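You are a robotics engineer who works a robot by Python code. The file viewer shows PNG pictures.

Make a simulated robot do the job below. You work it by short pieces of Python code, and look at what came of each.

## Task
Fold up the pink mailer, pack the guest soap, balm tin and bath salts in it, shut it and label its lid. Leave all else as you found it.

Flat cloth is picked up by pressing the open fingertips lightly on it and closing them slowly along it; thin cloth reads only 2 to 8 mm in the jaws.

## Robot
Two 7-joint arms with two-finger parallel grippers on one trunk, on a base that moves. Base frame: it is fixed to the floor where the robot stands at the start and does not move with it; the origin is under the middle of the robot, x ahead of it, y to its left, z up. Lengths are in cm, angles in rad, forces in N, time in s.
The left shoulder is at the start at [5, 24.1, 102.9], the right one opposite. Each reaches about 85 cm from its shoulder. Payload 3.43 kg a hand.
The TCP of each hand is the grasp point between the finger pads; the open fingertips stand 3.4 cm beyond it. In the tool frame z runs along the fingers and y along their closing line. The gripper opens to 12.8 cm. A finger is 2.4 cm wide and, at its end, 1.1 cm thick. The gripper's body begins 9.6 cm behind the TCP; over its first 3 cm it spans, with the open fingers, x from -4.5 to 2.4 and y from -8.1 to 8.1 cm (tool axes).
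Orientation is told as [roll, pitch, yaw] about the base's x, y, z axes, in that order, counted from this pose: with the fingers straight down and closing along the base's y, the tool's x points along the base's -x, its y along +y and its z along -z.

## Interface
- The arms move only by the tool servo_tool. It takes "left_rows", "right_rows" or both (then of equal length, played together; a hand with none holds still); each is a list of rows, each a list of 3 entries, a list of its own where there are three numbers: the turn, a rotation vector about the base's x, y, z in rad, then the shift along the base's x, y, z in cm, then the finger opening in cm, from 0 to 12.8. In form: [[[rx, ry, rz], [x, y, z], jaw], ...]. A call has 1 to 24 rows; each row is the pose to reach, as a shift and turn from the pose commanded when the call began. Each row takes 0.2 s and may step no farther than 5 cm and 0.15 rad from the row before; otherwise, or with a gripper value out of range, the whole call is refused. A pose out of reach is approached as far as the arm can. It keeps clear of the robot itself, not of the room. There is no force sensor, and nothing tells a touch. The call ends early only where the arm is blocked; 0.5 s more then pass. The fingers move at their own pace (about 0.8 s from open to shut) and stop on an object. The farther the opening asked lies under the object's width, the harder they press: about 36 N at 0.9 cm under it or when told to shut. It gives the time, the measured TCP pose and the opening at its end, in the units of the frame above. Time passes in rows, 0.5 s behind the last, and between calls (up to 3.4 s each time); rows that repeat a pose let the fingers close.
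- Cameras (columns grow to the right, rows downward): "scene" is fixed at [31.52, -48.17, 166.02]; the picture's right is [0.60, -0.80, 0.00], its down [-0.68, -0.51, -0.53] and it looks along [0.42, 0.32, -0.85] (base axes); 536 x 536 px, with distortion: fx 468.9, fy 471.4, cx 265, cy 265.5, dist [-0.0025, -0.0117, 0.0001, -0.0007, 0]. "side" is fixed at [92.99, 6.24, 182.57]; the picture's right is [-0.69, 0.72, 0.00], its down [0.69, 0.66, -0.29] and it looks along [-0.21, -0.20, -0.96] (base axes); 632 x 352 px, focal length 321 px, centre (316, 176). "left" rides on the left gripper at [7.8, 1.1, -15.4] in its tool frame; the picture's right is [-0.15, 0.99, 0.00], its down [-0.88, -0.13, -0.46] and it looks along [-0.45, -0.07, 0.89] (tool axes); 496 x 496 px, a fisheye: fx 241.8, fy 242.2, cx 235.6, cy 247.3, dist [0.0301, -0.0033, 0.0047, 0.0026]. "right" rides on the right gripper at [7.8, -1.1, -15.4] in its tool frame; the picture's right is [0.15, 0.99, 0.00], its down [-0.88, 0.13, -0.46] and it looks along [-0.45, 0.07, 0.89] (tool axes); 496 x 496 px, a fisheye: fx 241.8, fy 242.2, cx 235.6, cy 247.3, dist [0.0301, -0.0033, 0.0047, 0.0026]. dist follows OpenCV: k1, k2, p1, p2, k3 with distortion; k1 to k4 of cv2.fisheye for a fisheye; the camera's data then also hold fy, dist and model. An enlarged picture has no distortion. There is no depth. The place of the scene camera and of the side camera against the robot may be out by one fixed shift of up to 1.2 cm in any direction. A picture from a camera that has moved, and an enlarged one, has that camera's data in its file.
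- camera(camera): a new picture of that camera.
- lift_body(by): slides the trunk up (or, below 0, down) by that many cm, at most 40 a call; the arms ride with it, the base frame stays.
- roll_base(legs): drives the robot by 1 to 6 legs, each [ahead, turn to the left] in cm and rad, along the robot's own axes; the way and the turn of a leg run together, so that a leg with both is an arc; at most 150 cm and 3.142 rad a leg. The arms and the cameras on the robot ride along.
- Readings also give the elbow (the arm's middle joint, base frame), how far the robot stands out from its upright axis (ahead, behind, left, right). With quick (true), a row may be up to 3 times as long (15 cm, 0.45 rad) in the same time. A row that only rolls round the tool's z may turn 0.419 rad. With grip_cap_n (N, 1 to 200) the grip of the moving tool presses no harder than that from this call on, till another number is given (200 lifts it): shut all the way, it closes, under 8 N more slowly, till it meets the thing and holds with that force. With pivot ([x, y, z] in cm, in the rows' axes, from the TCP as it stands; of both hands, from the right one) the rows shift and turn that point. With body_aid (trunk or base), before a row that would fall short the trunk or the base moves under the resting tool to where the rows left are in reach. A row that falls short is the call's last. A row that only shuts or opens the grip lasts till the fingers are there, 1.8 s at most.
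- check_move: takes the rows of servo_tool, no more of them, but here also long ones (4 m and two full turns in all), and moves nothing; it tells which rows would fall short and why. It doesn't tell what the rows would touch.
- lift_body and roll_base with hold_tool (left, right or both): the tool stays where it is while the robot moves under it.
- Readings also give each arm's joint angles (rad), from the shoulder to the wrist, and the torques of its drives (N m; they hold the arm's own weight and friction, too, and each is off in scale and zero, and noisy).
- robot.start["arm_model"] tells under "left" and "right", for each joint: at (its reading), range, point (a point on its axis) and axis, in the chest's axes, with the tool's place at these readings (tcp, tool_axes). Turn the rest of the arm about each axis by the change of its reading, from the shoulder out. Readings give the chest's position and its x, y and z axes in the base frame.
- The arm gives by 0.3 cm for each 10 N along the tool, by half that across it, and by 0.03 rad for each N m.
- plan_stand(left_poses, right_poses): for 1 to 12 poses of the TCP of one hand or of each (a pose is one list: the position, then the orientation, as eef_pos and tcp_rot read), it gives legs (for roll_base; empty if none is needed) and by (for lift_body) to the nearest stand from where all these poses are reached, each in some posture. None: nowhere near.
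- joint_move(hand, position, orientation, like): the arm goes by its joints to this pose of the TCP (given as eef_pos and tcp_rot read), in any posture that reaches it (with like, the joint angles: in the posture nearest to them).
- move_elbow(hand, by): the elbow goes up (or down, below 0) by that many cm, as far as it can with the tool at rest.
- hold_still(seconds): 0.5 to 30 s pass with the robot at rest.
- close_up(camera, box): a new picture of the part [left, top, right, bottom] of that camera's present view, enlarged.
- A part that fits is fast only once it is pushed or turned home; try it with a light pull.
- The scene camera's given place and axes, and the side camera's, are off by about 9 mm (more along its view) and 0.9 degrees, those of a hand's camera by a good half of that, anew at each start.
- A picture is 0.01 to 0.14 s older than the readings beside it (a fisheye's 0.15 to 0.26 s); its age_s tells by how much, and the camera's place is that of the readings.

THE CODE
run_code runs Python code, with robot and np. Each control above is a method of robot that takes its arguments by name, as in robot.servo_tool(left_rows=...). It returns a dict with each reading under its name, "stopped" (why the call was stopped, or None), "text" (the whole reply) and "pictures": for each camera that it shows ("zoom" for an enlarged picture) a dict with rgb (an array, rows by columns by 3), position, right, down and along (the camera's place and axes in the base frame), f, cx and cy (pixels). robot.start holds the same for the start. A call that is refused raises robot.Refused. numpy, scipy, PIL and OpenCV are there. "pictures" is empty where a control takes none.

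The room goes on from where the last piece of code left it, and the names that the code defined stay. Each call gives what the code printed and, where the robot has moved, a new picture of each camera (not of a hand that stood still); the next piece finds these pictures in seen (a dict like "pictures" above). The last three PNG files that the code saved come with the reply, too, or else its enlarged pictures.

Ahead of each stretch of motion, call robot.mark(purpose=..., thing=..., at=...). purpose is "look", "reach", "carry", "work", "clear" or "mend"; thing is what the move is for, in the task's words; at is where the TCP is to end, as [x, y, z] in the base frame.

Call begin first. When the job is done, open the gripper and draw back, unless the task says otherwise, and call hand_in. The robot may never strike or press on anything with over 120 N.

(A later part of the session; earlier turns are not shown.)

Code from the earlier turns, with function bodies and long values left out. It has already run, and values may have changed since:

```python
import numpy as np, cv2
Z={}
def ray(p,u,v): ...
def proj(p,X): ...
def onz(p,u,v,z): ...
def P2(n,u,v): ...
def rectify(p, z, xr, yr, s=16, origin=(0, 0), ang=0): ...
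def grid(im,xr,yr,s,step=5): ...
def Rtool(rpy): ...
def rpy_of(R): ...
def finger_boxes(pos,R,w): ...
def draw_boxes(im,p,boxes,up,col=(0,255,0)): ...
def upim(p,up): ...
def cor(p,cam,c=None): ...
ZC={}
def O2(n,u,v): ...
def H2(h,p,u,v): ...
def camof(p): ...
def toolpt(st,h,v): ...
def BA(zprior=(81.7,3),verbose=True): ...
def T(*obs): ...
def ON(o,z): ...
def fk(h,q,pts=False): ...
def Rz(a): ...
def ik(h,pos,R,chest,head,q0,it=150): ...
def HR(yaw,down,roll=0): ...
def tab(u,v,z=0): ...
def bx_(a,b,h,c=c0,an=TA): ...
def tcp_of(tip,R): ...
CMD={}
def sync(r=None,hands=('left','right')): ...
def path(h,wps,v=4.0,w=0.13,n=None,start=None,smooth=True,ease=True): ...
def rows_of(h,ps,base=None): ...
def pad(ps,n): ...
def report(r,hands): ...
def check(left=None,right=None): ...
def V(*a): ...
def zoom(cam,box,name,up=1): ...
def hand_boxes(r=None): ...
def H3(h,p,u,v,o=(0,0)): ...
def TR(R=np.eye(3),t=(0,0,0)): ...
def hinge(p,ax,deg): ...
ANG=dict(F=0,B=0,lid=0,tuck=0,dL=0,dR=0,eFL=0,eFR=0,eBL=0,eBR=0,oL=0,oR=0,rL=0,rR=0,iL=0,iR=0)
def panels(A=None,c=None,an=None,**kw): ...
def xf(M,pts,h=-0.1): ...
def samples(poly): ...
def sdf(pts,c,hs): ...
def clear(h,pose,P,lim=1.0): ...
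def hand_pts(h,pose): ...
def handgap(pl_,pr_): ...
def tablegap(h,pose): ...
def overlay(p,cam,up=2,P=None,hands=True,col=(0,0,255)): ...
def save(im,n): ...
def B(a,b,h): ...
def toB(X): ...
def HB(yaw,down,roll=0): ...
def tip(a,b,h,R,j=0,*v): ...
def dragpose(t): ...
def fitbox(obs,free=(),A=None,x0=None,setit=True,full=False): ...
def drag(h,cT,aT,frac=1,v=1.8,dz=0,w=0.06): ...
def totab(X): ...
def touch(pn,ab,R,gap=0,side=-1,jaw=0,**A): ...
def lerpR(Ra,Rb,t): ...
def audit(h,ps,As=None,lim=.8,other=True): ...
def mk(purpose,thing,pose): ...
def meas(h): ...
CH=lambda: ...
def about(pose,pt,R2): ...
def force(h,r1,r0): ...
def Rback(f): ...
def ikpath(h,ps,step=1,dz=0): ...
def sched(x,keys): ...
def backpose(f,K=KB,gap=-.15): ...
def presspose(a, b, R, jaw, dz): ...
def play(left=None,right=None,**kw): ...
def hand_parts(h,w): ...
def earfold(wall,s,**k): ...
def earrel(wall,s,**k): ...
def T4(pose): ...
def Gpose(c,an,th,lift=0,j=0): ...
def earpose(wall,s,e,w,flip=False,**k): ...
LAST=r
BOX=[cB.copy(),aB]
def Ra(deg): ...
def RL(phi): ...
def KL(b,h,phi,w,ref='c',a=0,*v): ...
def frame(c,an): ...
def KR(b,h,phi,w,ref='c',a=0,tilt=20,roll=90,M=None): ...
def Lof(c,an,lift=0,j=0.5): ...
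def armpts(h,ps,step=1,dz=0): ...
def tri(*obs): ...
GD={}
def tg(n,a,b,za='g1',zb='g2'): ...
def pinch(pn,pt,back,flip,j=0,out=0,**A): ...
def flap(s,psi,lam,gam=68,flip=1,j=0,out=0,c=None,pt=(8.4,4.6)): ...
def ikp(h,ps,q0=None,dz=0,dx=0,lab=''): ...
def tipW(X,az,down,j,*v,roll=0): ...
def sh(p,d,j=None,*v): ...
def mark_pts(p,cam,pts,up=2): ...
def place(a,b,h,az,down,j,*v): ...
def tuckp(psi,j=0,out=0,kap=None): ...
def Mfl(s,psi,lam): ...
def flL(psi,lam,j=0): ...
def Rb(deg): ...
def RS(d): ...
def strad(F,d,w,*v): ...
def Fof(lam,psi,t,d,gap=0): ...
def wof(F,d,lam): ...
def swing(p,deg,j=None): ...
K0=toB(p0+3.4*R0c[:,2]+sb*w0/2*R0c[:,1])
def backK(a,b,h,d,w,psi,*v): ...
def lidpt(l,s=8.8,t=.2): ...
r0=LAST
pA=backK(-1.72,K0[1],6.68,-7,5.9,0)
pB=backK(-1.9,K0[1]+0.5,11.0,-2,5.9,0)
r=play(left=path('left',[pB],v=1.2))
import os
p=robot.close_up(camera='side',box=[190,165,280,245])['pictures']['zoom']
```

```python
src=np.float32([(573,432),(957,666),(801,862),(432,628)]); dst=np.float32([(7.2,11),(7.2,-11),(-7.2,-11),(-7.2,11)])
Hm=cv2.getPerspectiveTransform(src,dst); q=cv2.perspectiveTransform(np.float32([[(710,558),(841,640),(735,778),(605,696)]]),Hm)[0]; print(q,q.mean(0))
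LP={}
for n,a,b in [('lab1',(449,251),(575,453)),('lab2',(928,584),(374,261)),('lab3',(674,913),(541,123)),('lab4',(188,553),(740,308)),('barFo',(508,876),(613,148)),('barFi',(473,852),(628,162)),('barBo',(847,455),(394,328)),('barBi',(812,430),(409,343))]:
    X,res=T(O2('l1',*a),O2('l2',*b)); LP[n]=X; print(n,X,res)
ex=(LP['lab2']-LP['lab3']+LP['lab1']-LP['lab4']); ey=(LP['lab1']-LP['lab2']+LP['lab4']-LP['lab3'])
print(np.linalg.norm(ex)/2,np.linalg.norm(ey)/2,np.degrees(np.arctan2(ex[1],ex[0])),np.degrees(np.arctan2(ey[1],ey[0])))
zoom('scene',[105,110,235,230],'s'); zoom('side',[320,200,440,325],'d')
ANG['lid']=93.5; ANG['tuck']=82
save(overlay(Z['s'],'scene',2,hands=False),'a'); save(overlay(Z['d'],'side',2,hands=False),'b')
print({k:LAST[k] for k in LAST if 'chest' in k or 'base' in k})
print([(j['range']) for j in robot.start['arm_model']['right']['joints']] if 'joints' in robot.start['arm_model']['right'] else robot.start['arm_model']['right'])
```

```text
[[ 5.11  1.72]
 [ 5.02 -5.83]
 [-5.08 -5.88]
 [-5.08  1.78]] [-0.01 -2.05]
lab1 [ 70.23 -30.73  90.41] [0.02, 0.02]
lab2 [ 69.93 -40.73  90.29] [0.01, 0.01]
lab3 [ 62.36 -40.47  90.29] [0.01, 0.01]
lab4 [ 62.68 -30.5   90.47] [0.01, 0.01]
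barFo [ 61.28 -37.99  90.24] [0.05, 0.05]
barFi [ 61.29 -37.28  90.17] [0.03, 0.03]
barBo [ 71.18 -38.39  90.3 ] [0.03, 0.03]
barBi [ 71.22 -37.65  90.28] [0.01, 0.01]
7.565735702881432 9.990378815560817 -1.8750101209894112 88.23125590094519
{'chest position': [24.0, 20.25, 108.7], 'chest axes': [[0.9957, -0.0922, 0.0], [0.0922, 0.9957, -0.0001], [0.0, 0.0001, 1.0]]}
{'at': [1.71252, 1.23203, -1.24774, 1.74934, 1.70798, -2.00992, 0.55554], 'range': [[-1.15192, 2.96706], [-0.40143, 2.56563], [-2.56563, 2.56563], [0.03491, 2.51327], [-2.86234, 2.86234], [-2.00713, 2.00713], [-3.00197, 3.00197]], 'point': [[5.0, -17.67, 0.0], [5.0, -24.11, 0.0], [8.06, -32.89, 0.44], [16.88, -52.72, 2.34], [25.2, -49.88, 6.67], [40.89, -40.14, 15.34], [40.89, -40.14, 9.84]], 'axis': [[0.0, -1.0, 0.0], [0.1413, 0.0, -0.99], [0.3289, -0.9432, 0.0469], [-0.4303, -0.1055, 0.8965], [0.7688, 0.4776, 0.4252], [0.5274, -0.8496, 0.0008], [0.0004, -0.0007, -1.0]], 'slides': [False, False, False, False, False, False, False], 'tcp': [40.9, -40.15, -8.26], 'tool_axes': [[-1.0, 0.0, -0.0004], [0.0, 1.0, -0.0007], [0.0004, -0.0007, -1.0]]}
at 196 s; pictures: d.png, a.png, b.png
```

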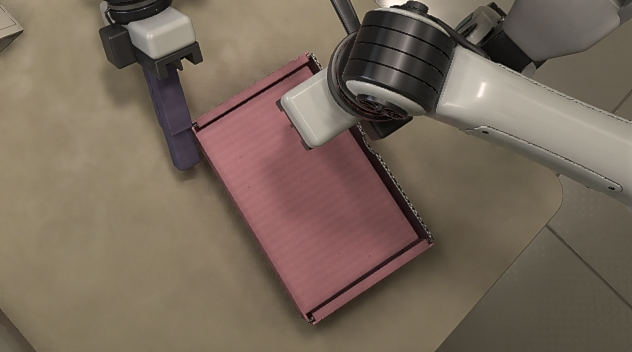

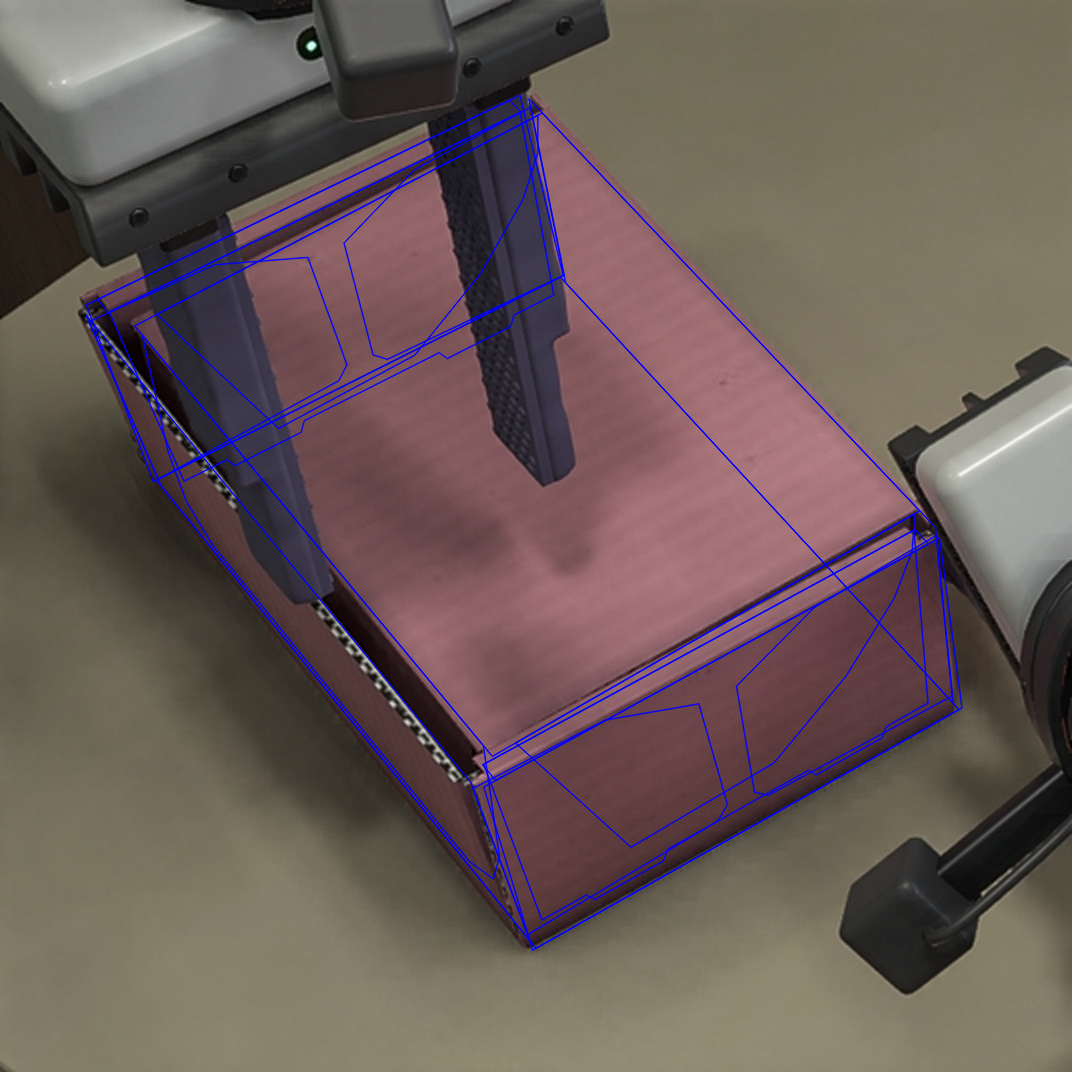

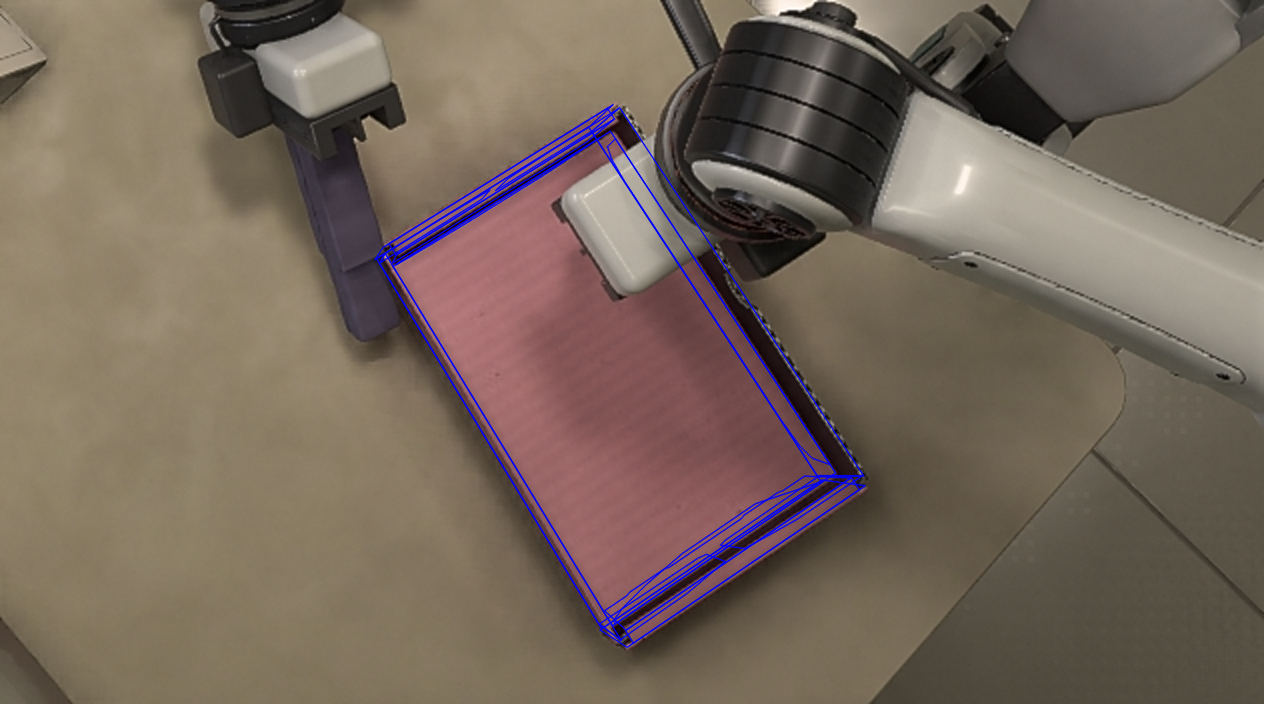

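```python
LC=(LP['lab1']+LP['lab2']+LP['lab3']+LP['lab4'])/4; LAZ=-1.85
def LW(u,v,z): return V(LC[0],LC[1],0)+Rz(np.radians(LAZ))@V(u,v,z)
print(HR(0,0,90).round(2),HR(0,0,-90).round(2))
RL=90 if HR(0,0,90)[1,0]>.9 else -90
c=CMD['right']; tp=c[0]+3.4*c[1][:,2]; print(tp,RL)
ZG=90.47
GV=-4.12; GU=-3.78+2.6
W=[(c[0]+Rz(BOX[1])@V(.9,-1.8,1.5),c[1],0.0,2.0),
   tipW((82.5,-1.5,93.5),52,26,0.8,4.5,roll=RL*.9),
   tipW((71,-16,97.5),31,15,2,4.8,roll=RL),
   tipW((60.5,-31,96),9,5,3,4.8,roll=RL),
   tipW(LW(-8.2,GV,ZG+.1),LAZ,0,3,3.5,roll=RL)]
PSR=path('right',W,w=.13)
# obstacle boxes: printer, table, mat
PRc=V(66.4,-32.0,86.4); PRh=V(6.0,5.7,4.0); Rp=Rz(np.radians(LAZ))
def envgap(h,p):
    out={}
    for k,X in hand_pts(h,p).items():
        d=sdf((X-PRc)@Rp,(0,0,0),PRh).min()
        if d<out.get('printer',(99,))[0]: out['printer']=(round(float(d),1),k)
    out['table']=tablegap(h,p); return out
q=np.array(LAST['right_joint angles']); ch,hd=CH()
for i,p in enumerate(PSR):
    q,e,P_,mg=ik('right',p[0],p[1],ch,hd,q,it=40)
    print(i,(p[0]+3.4*p[1][:,2]).round(1),envgap('right',p),clear('right',p,panels(),1.0)[:1],round(e,1),round(mg,2),P_[3].round(0),P_[5].round(0))
print(q.round(2))
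check(right=PSR)
```

```text
[[-0.  0.  1.]
 [ 1.  0.  0.]
 [-0.  1. -0.]] [[-0. -0.  1.]
 [-1.  0.  0.]
 [-0. -1. -0.]]
[85.18  7.88 85.78] 90
0 [85.5  7.2 86.2] {'printer': (12.5, 'wrist'), 'table': (3.04, 'tip-')} [(0.53, 'fing+', 'B')] 0.0 0.82 [ 48. -26. 102.] [ 75. -13. 101.]
1 [85.6  5.5 87.7] {'printer': (12.4, 'wrist'), 'table': (4.43, 'tip-')} [] 0.0 0.94 [ 47. -26. 100.] [ 75. -15. 102.]
2 [84.6  2.6 90.5] {'printer': (12.0, 'wrist'), 'table': (7.09, 'tip-')} [] 0.0 1.0 [ 44. -28.  99.] [ 72. -17. 104.]
3 [82.8 -0.9 93.2] {'printer': (10.0, 'body'), 'table': (9.65, 'tip-')} [] 0.0 0.87 [ 41. -30.  99.] [ 68. -20. 105.]
4 [80.8 -4.2 94.6] {'printer': (8.2, 'body'), 'table': (10.95, 'tip-')} [] 0.0 0.75 [ 37. -32.  99.] [ 64. -23. 105.]
5 [78.1 -7.6 95.9] {'printer': (6.9, 'body'), 'table': (12.02, 'body')} [] 0.0 0.62 [ 32. -34. 100.] [ 60. -25. 105.]
6 [ 75.1 -11.   96.8] {'printer': (5.8, 'body'), 'table': (12.41, 'body')} [] 0.0 0.51 [ 26. -35. 103.] [ 55. -27. 105.]
7 [ 72.1 -14.6  97.4] {'printer': (4.5, 'body'), 'table': (12.47, 'body')} [] 0.0 0.43 [ 21. -33.  99.] [ 50. -29. 105.]
8 [ 69.3 -18.2  97.5] {'printer': (4.5, 'body'), 'table': (12.02, 'body')} [] 0.0 0.38 [ 19. -28.  91.] [ 46. -30. 104.]
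9 [ 66.2 -22.2  97.3] {'printer': (5.1, 'fing-'), 'table': (11.26, 'body')} [] 0.0 0.35 [ 18. -23.  86.] [ 42. -32. 102.]
10 [ 63.3 -26.1  96.9] {'printer': (4.1, 'tip-'), 'table': (10.98, 'body')} [] 0.0 0.36 [ 18. -20.  83.] [ 38. -34. 101.]
11 [ 61.1 -29.7  96.3] {'printer': (3.3, 'tip-'), 'table': (11.11, 'body')} [] 0.0 0.39 [ 18. -17.  82.] [ 35. -35.  99.]
12 [ 59.7 -32.9  95.4] {'printer': (2.5, 'tip-'), 'table': (10.44, 'fing-')} [] 0.0 0.44 [ 18. -15.  81.] [ 33. -36.  97.]
13 [ 58.7 -35.8  93.7] {'printer': (1.8, 'tip-'), 'table': (8.7, 'fing-')} [] 0.0 0.51 [ 19. -14.  80.] [ 32. -37.  95.]
14 [ 58.1 -38.4  91.6] {'printer': (2.2, 'tip-'), 'table': (6.5, 'fing-')} [] 0.0 0.59 [ 20. -13.  80.] [ 31. -38.  92.]
15 [ 58.  -39.5  90.6] {'printer': (2.4, 'tip-'), 'table': (5.41, 'fing-')} [] 0.0 0.63 [ 20. -13.  80.] [ 31. -39.  91.]
[-0.22  0.24  1.2   1.89  1.69 -1.16  0.48]
16 rows: every row is in reach
at 196 s; pictures: scene, side
```

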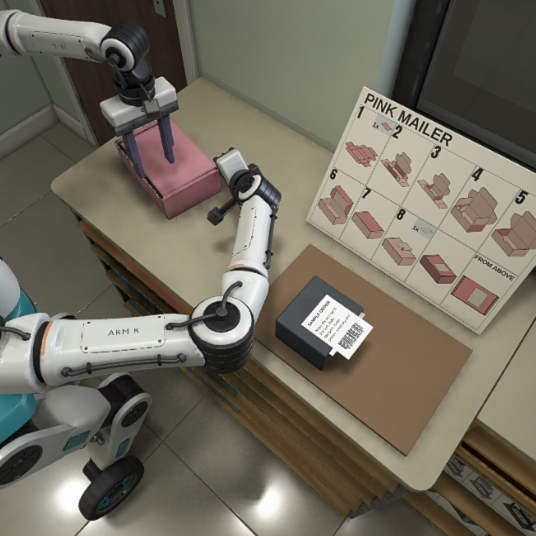

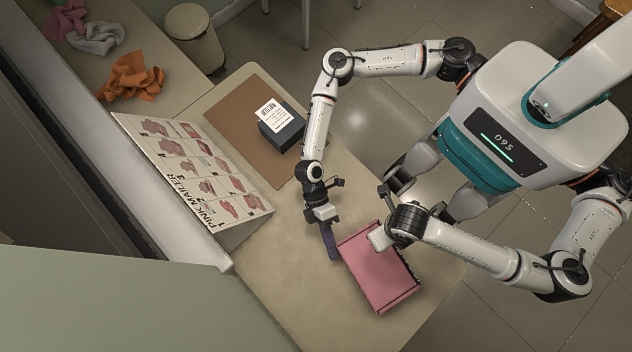

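```python
W=[(c[0]+Rz(BOX[1])@V(.9,-1.8,1.5),c[1],0.0,2.0),
   tipW((82.5,-1.5,93.5),52,26,0.8,4.5,roll=RL*.9),
   tipW((71,-16,98),31,15,2,4.8,roll=RL),
   tipW((59.3,-31,96.5),9,5,3,4.8,roll=RL),
   tipW(LW(-8.0,GV,ZG+.1),LAZ,0,3,3.0,roll=RL)]
PSR=path('right',W,w=.13)
print(min(envgap('right',p)['printer'] for p in PSR))
mk('reach','label',PSR[-1])
r=play(right=PSR); print(r['stopped'],r['right_elbow'] if 'right_elbow' in r else [k for k in r if 'elbow' in k])
zoom('scene',[285,290,385,395],'l1'); zoom('side',[245,75,320,150],'l2')
p=robot.camera(camera='right')['pictures']['right']; Z['r']=p; ZC['r']='right'
save(overlay(Z['l1'],'scene',2,P={'b':panels()['base']}),'a'); save(overlay(Z['l2'],'side',2,P={'b':panels()['base']}),'b'); save(mark_pts(p,'right',list(LP.values())),'c')
```

```text
(2.0, 'tip-')
t 199.7 rows 18
left tcp [72.16 13.54 96.57] dev [-0.    0.15 -0.21] rotdev [-0.2  0.1  0.1] w 5.85 q [ 1.85  0.05 -1.62  1.18 -1.27  1.66 -0.61] tq [12.72  2.    3.65 -2.35  0.05 -0.16  0.02]
right tcp [ 54.74 -39.4   90.62] dev [-0.03 -0.04  0.05] rotdev [0.3 0.2 0.3] w 3.0 q [ 2.28  2.56 -2.22  1.87  2.53 -0.56  0.01] tq [-3.15 -6.79  5.1   5.01  0.71  0.03 -0.04]
None [6.81, -20.91, 91.96]
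at 200 s; pictures: scene, right, side, a.png, b.png, c.png
```

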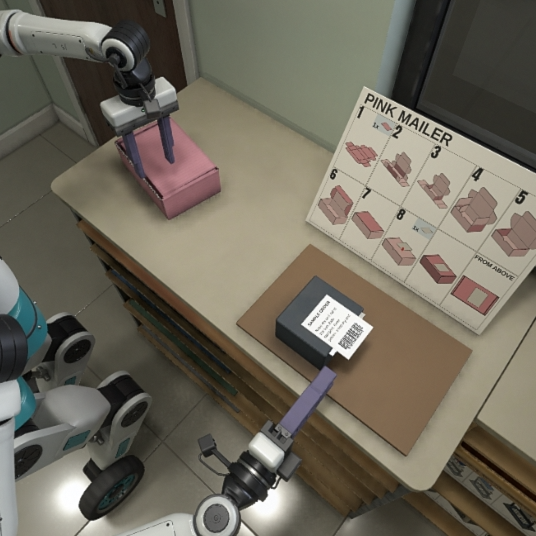

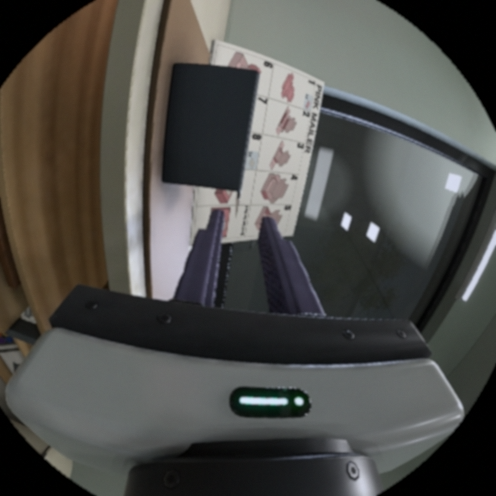

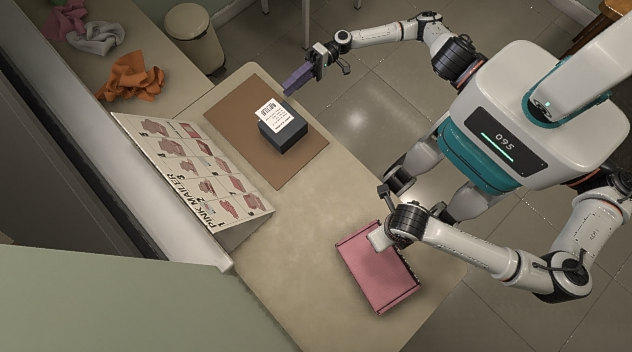

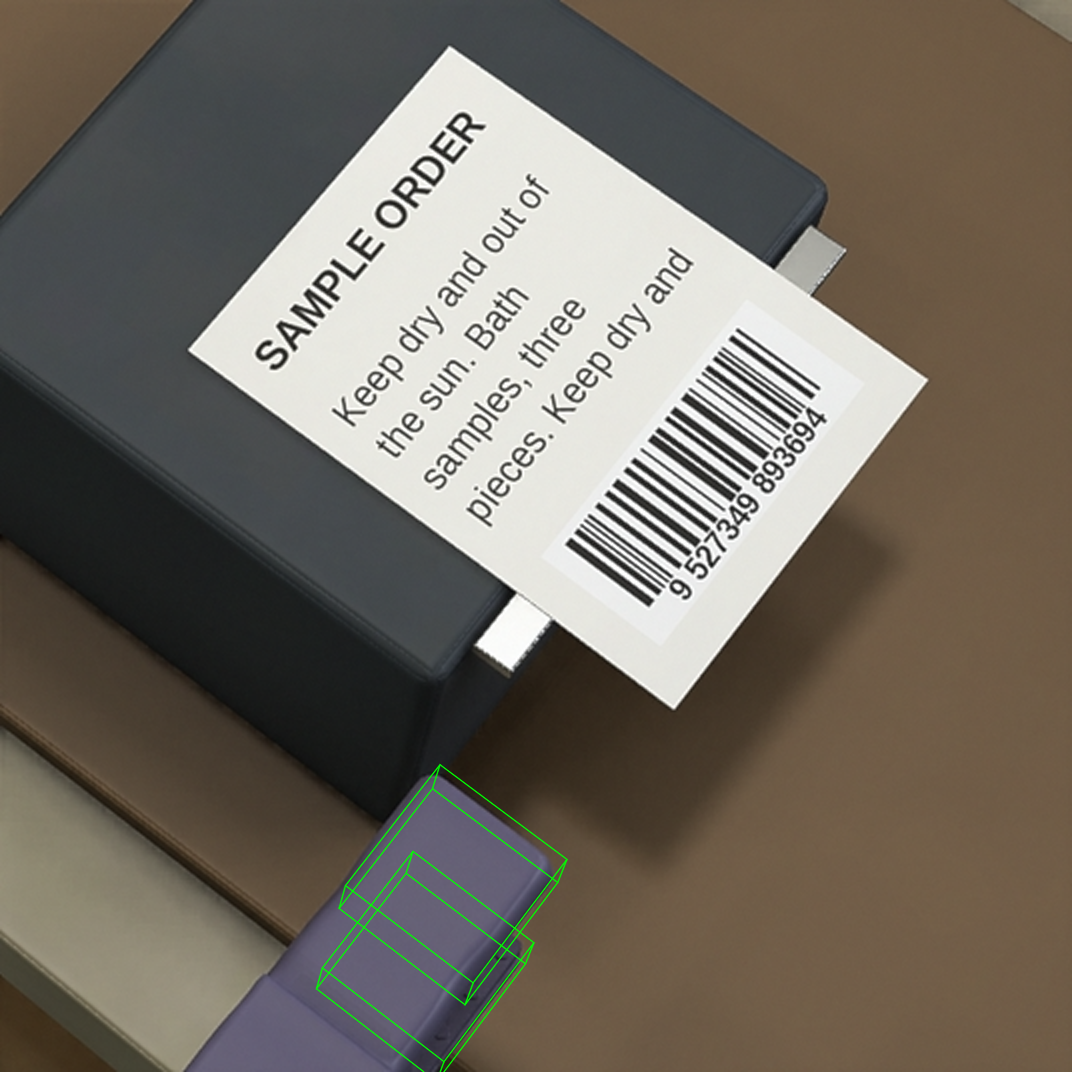

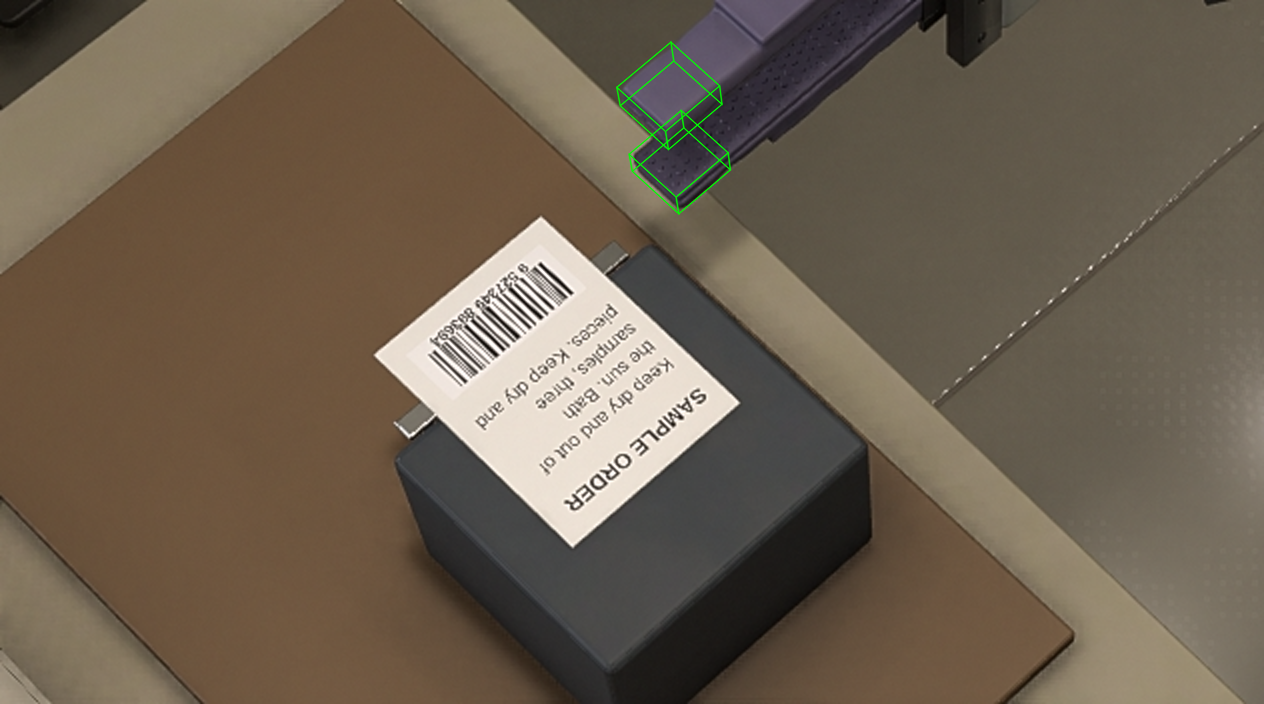

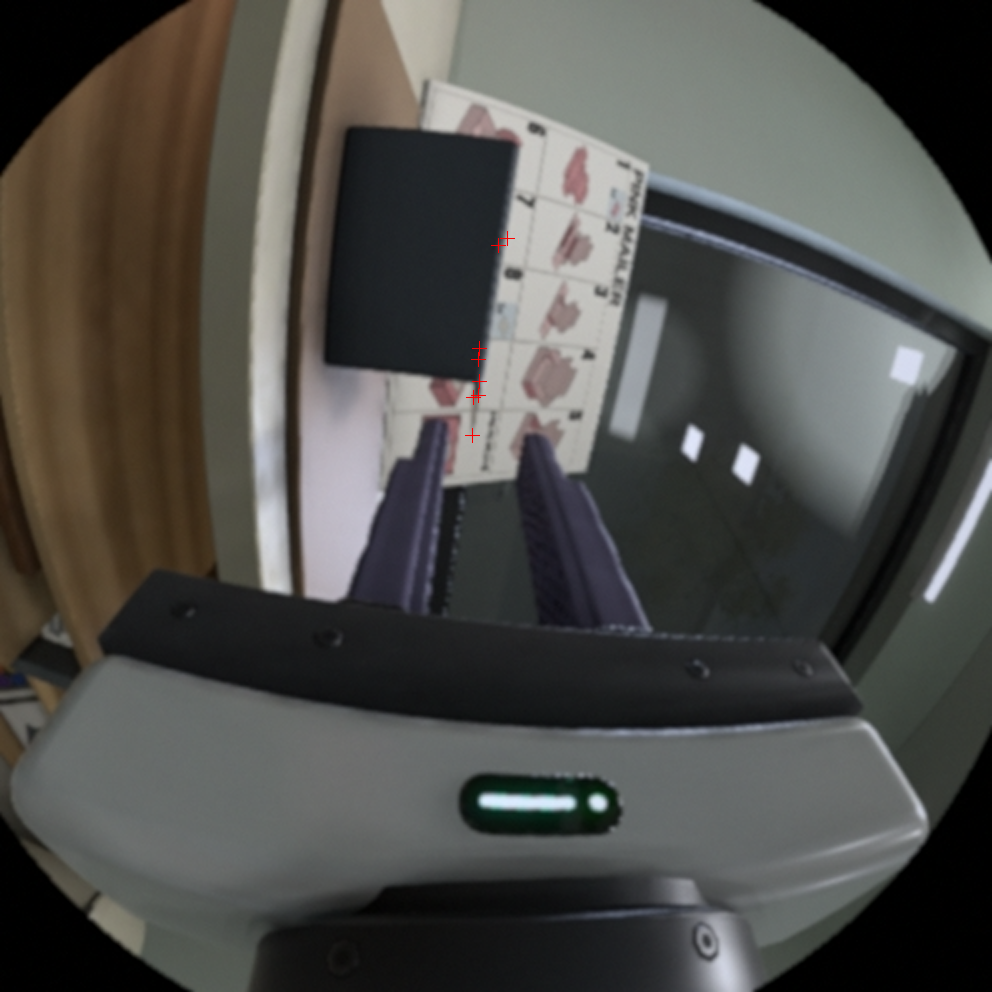

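```python
GV=-4.2; ZG=90.40
pG=tipW(LW(GU,GV,ZG),LAZ,0,1.6,roll=RL)
pM=tipW(LW(-4.6,GV,ZG),LAZ,0,2.6,1.8,roll=RL)
mk('reach','label',pG)
r0=LAST
r=play(right=path('right',[pM,pG+(1.5,)])); print(r['stopped'],r['right_elbow'],force('right',r,r0).round(1))
zoom('scene',[305,310,375,380],'l1'); zoom('side',[245,75,320,150],'l2'); zoom('right',[190,160,300,270],'r')
save(overlay(Z['l1'],'scene',2,P={'b':panels()['base']}),'a'); save(overlay(Z['l2'],'side',2,P={'b':panels()['base']}),'b'); save(upim(Z['r'],2),'c')
```

```text
t 201.8 rows 5
left tcp [72.16 13.54 96.57] dev [-0.    0.15 -0.21] rotdev [-0.2  0.1  0.1] w 5.85 q [ 1.85  0.05 -1.62  1.18 -1.27  1.66 -0.61] tq [12.54  2.41  3.63 -2.14  0.07 -0.18 -0.01]
right tcp [ 61.41 -39.61  90.29] dev [-0.18  0.05 -0.11] rotdev [ 0.3 -0.2 -0.1] w 2.14 q [ 2.44  2.41 -2.39  1.8   2.5  -0.41  0.03] tq [-0.1  -8.3   4.92  4.63  0.66 -0.21 -0.05]
None [11.77, -24.55, 91.35] [ 6.9 -0.4  0.1]
at 202 s; pictures: scene, right, side, a.png, b.png, c.png
```

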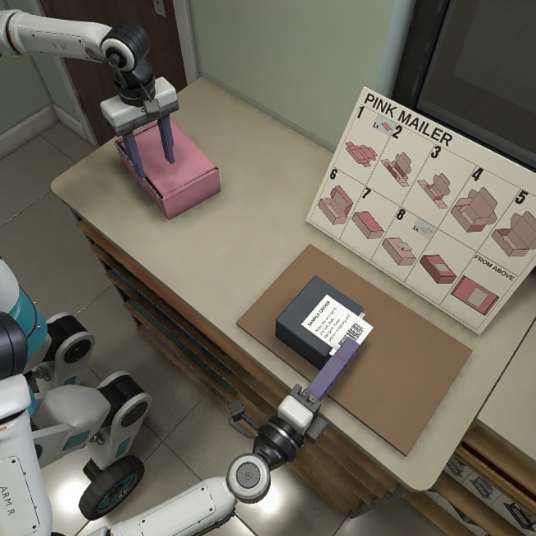

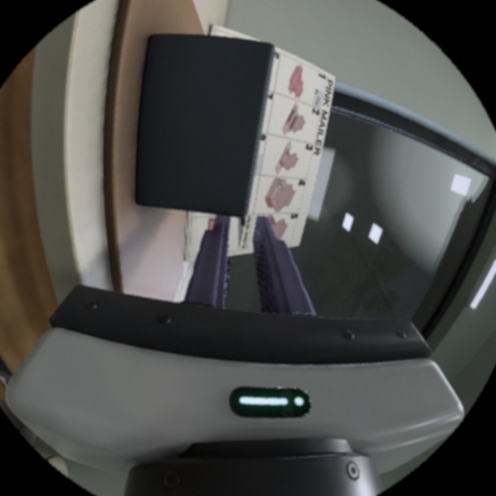

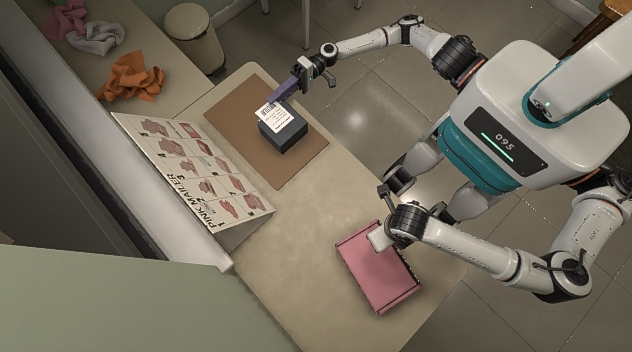

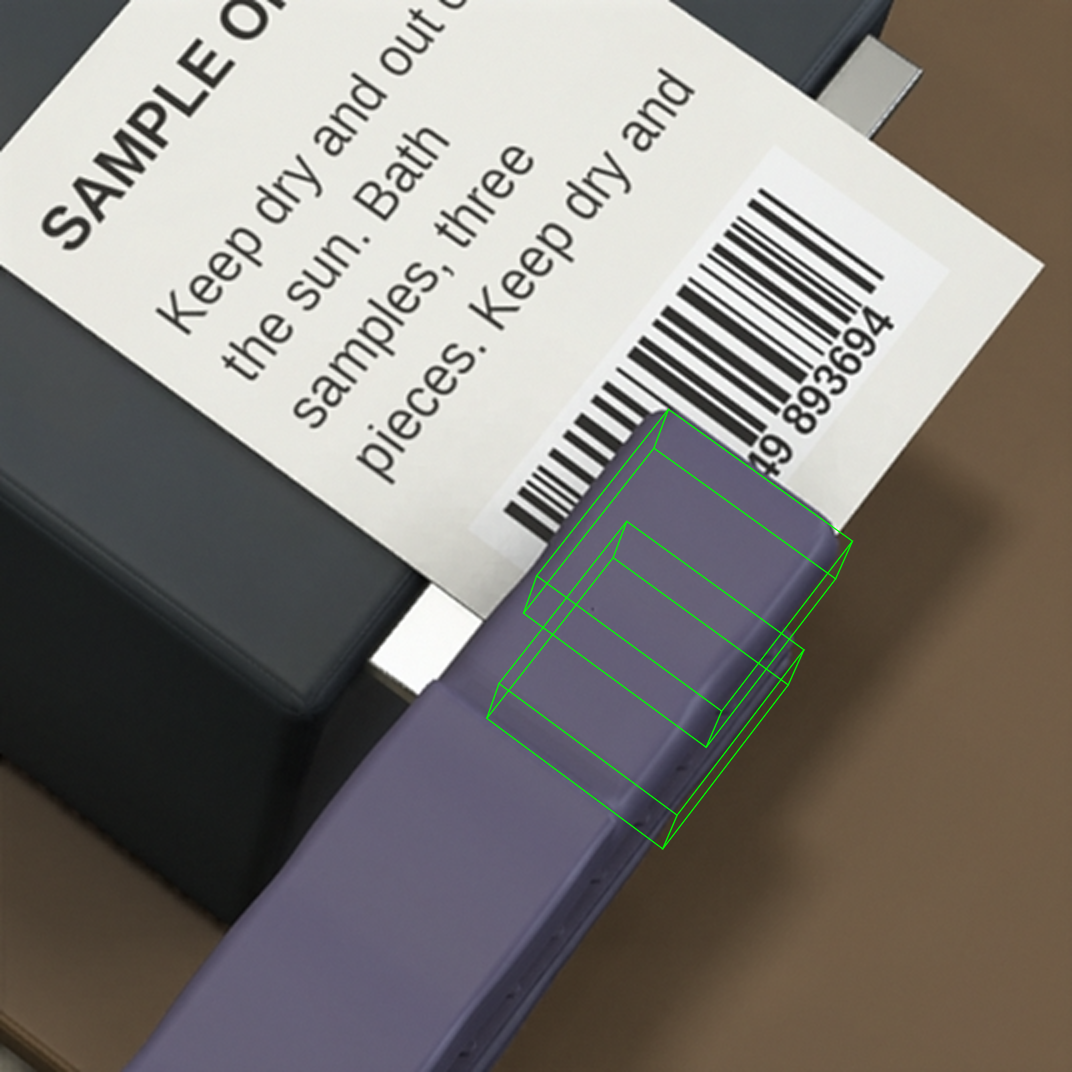

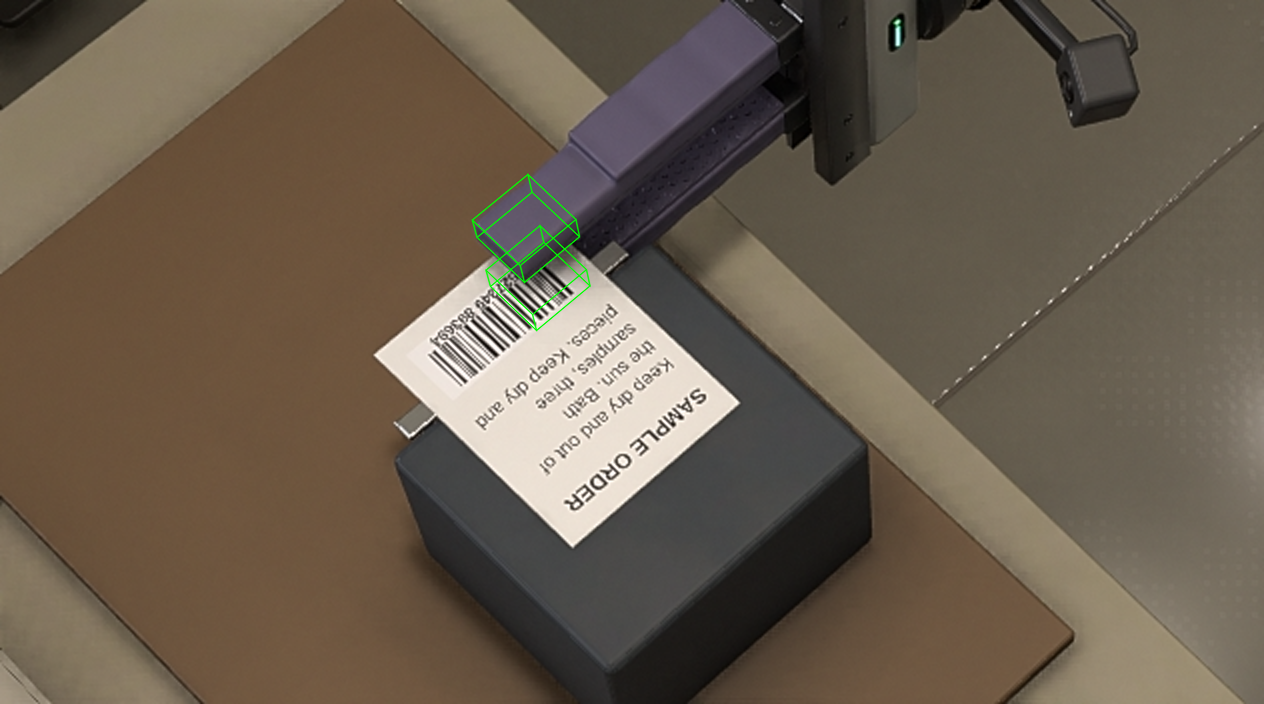

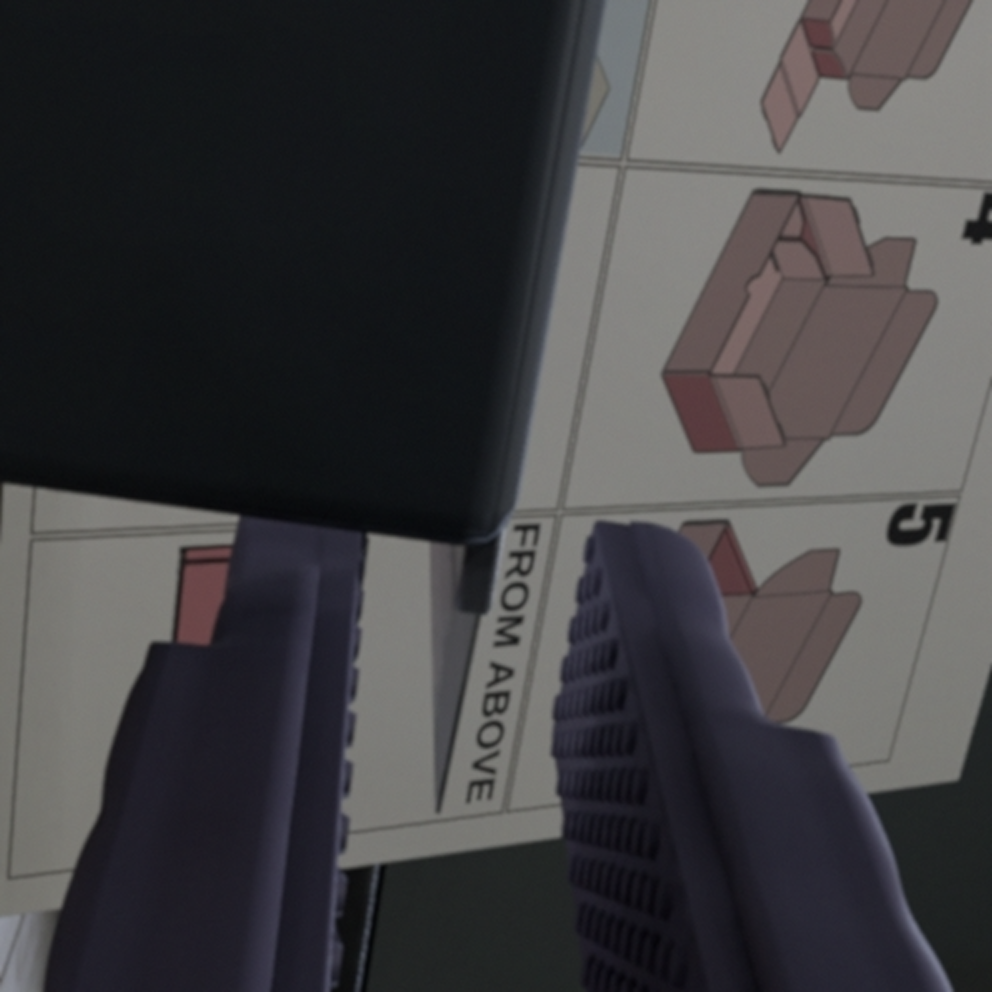

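```python
pC=(pG[0],pG[1],0.0)
mk('reach','label',pC)
r=play(right=[pC]); r0=r
print('w',r['right_width'])
zoom('right',[190,160,300,270],'r0')
p1=tipW(LW(GU,GV-1.2,ZG+.5),LAZ,0,0,.6,roll=RL)
p2=tipW(LW(GU,GV-1.8,ZG+2.5),LAZ,0,0,1.3,roll=RL)
mk('carry','label',p2)
r=play(right=path('right',[p1,p2])); print(r['stopped'],r['right_elbow'],force('right',r,r0).round(1))
zoom('scene',[285,280,395,390],'l1'); zoom('side',[245,75,320,150],'l2'); zoom('right',[170,80,330,280],'r')
save(upim(Z['l1'],2),'a'); save(upim(Z['l2'],2),'b'); save(upim(Z['r'],2),'c')
```

```text
t 202.4 rows 1
left tcp [72.16 13.54 96.57] dev [-0.    0.15 -0.21] rotdev [-0.2  0.1  0.1] w 5.85 q [ 1.85  0.05 -1.62  1.18 -1.27  1.66 -0.61] tq [12.68  2.48  3.59 -2.02  0.09 -0.17  0.01]
right tcp [ 61.44 -39.63  90.29] dev [-0.15  0.03 -0.11] rotdev [ 0.2 -0.1  0.1] w 0.03 q [ 2.44  2.41 -2.39  1.8   2.5  -0.41  0.03] tq [-0.52 -7.89  5.1   5.03  0.58  0.08 -0.07]
w 0.03
t 203.8 rows 5
left tcp [72.16 13.54 96.57] dev [-0.    0.15 -0.21] rotdev [-0.2  0.1  0.1] w 5.85 q [ 1.85  0.05 -1.62  1.18 -1.27  1.66 -0.61] tq [12.99  2.34  3.49 -2.21  0.05 -0.16  0.01]
right tcp [ 61.53 -41.38  92.84] dev [ 0.    0.07 -0.06] rotdev [ 0.2 -0.   0.1] w 0.04 q [ 2.4   2.35 -2.32  1.78  2.51 -0.42  0.09] tq [ 0.12 -8.17  5.55  4.65  0.56  0.01 -0.06]
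None [11.65, -25.94, 92.63] [-0.3 -0.1  0.5]
at 204 s; pictures: scene, right, side, a.png, b.png, c.png
```

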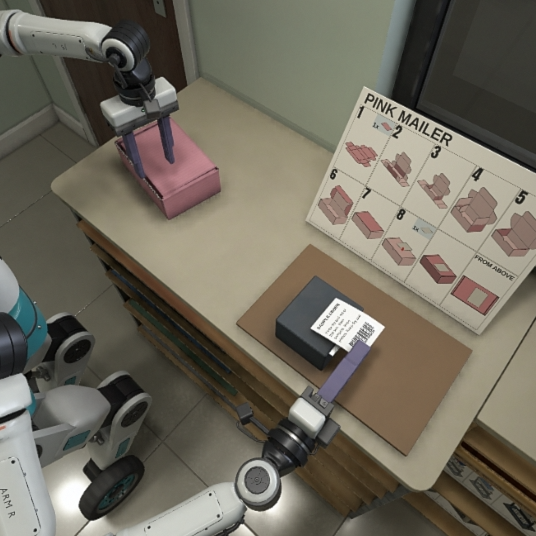

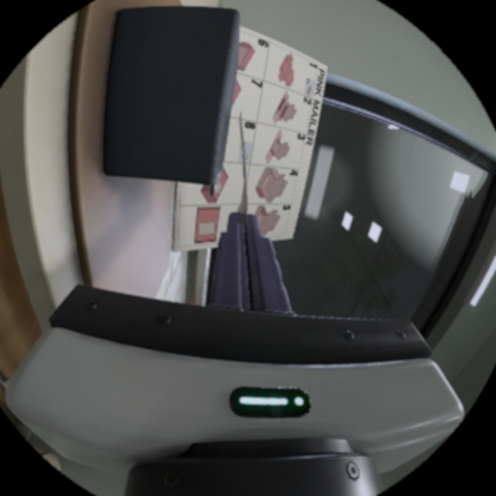

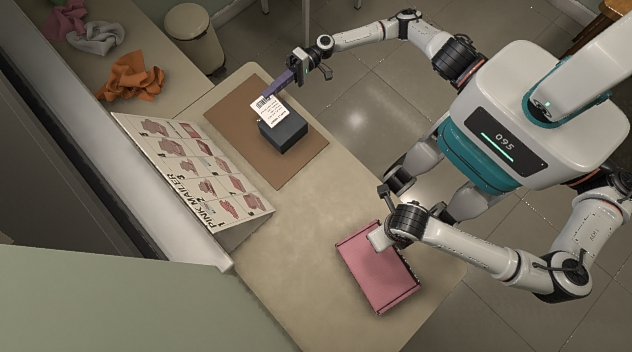

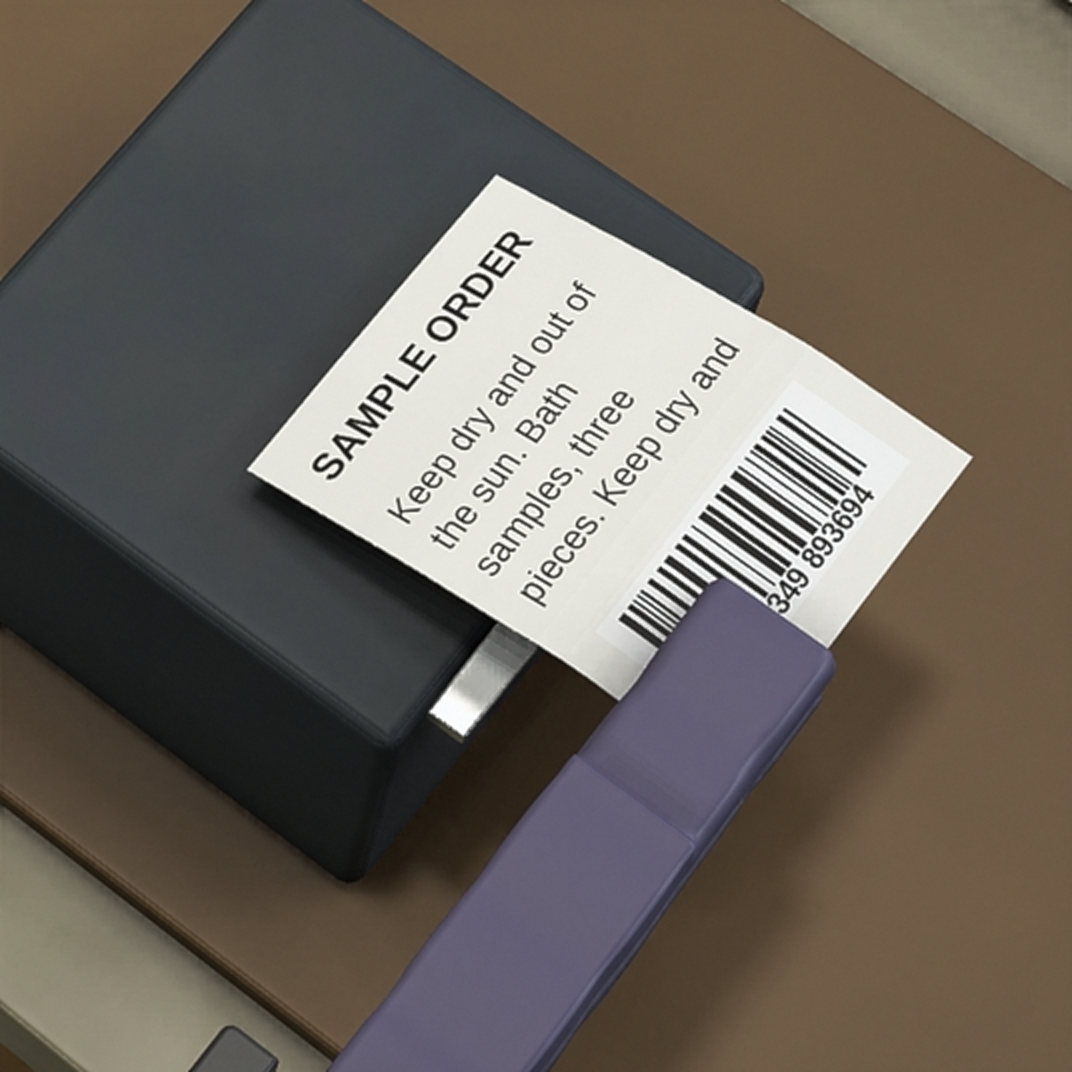

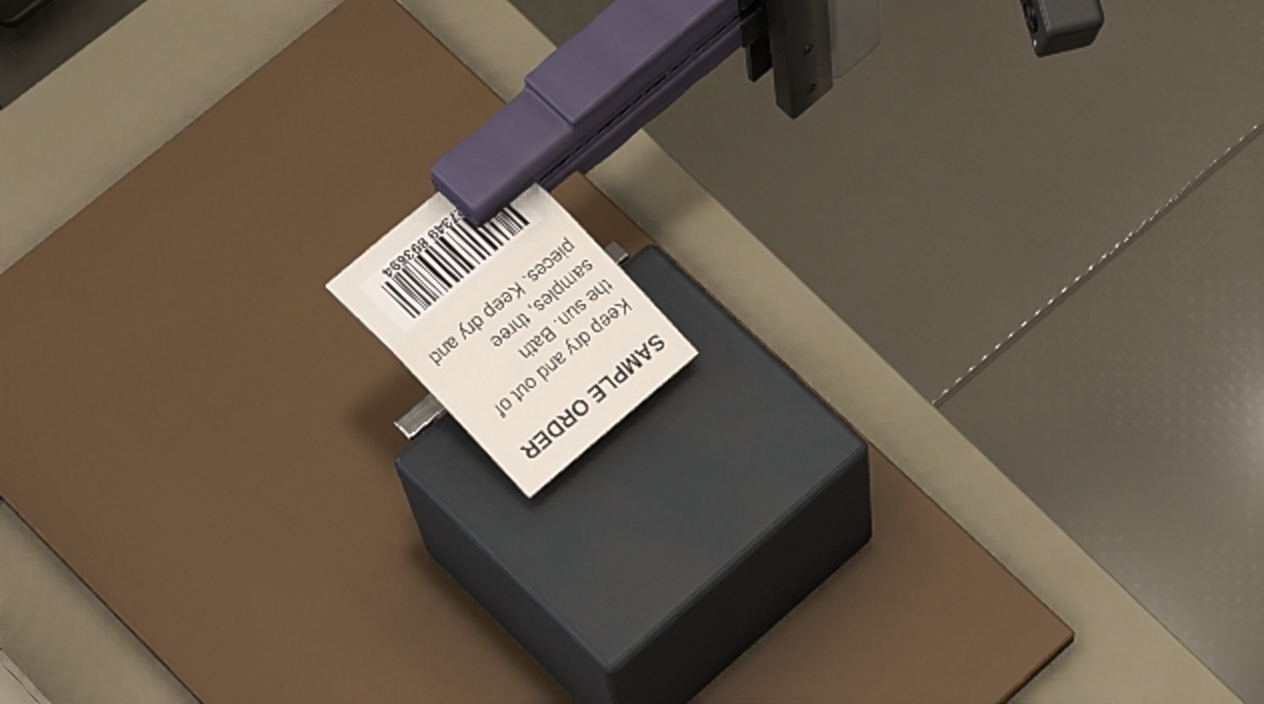

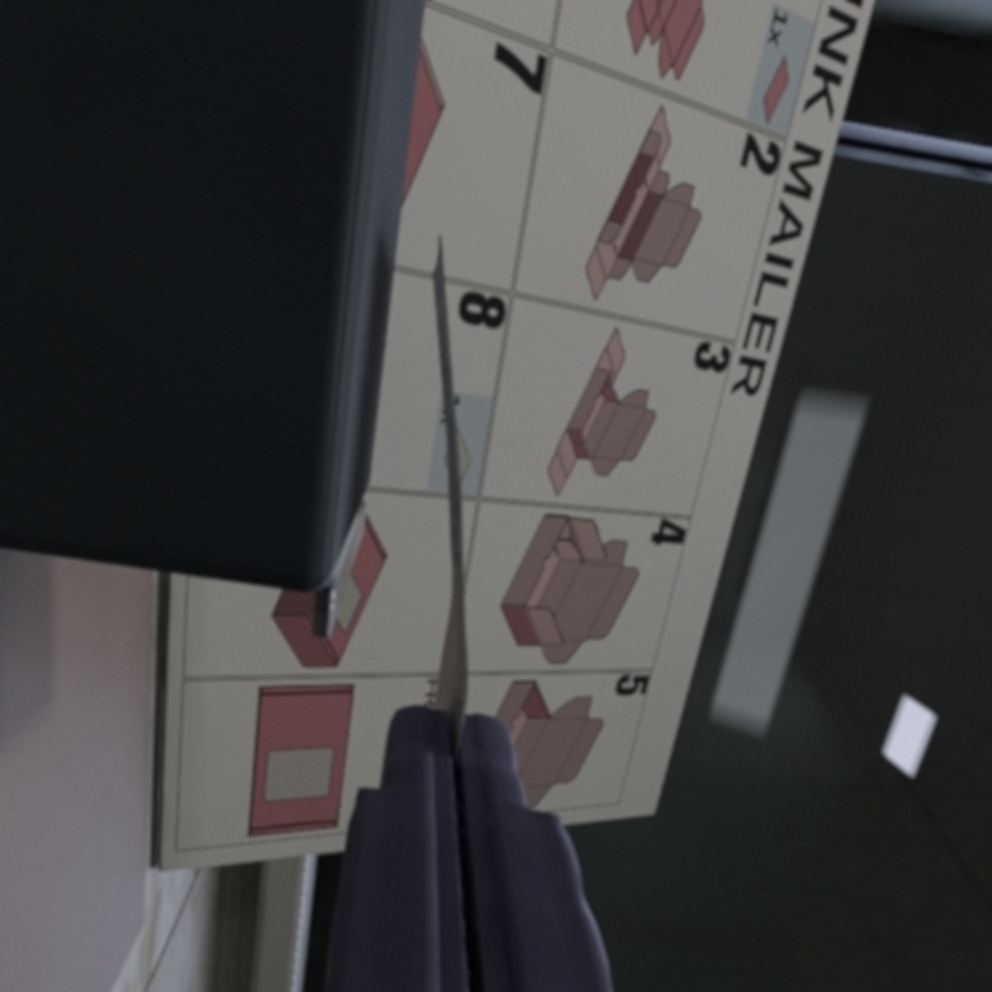

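```python
pm,Rm,_=meas('right'); LH={}
for n,a,b in [('lab1',(496,175),(530,497)),('lab2',(972,458),(326,286)),('lab4',(247,469),(698,353))]:
    X,res=T(O2('l1',*a),O2('l2',*b)); LH[n]=(X-pm)@Rm; print(n,X,res,'tool',LH[n])
print(np.linalg.norm(LH['lab1']-LH['lab2']),np.linalg.norm(LH['lab1']-LH['lab4']))
zoom('scene',[335,295,390,350],'e'); im=upim(Z['e'],2).astype(float); g=im.mean(2); 
save(np.clip((g-205)*7,0,255).astype(np.uint8),'a')
zoom('scene',[105,110,235,230],'s'); zoom('side',[320,200,440,325],'d')
save(upim(Z['s'],2),'b'); save(upim(Z['d'],2),'c')
```

```text
lab1 [ 70.23 -32.64  91.41] [0.01, 0.01] tool [ 8.99 -1.47  8.43]
lab2 [ 69.91 -42.45  92.75] [0.0, 0.0] tool [-0.82 -0.09  8.41]
lab4 [ 62.67 -32.39  91.41] [0.02, 0.02] tool [ 9.02 -1.46  0.87]
9.90787100769377 7.563281868269892
at 204 s; pictures: d.png, b.png, c.png
```

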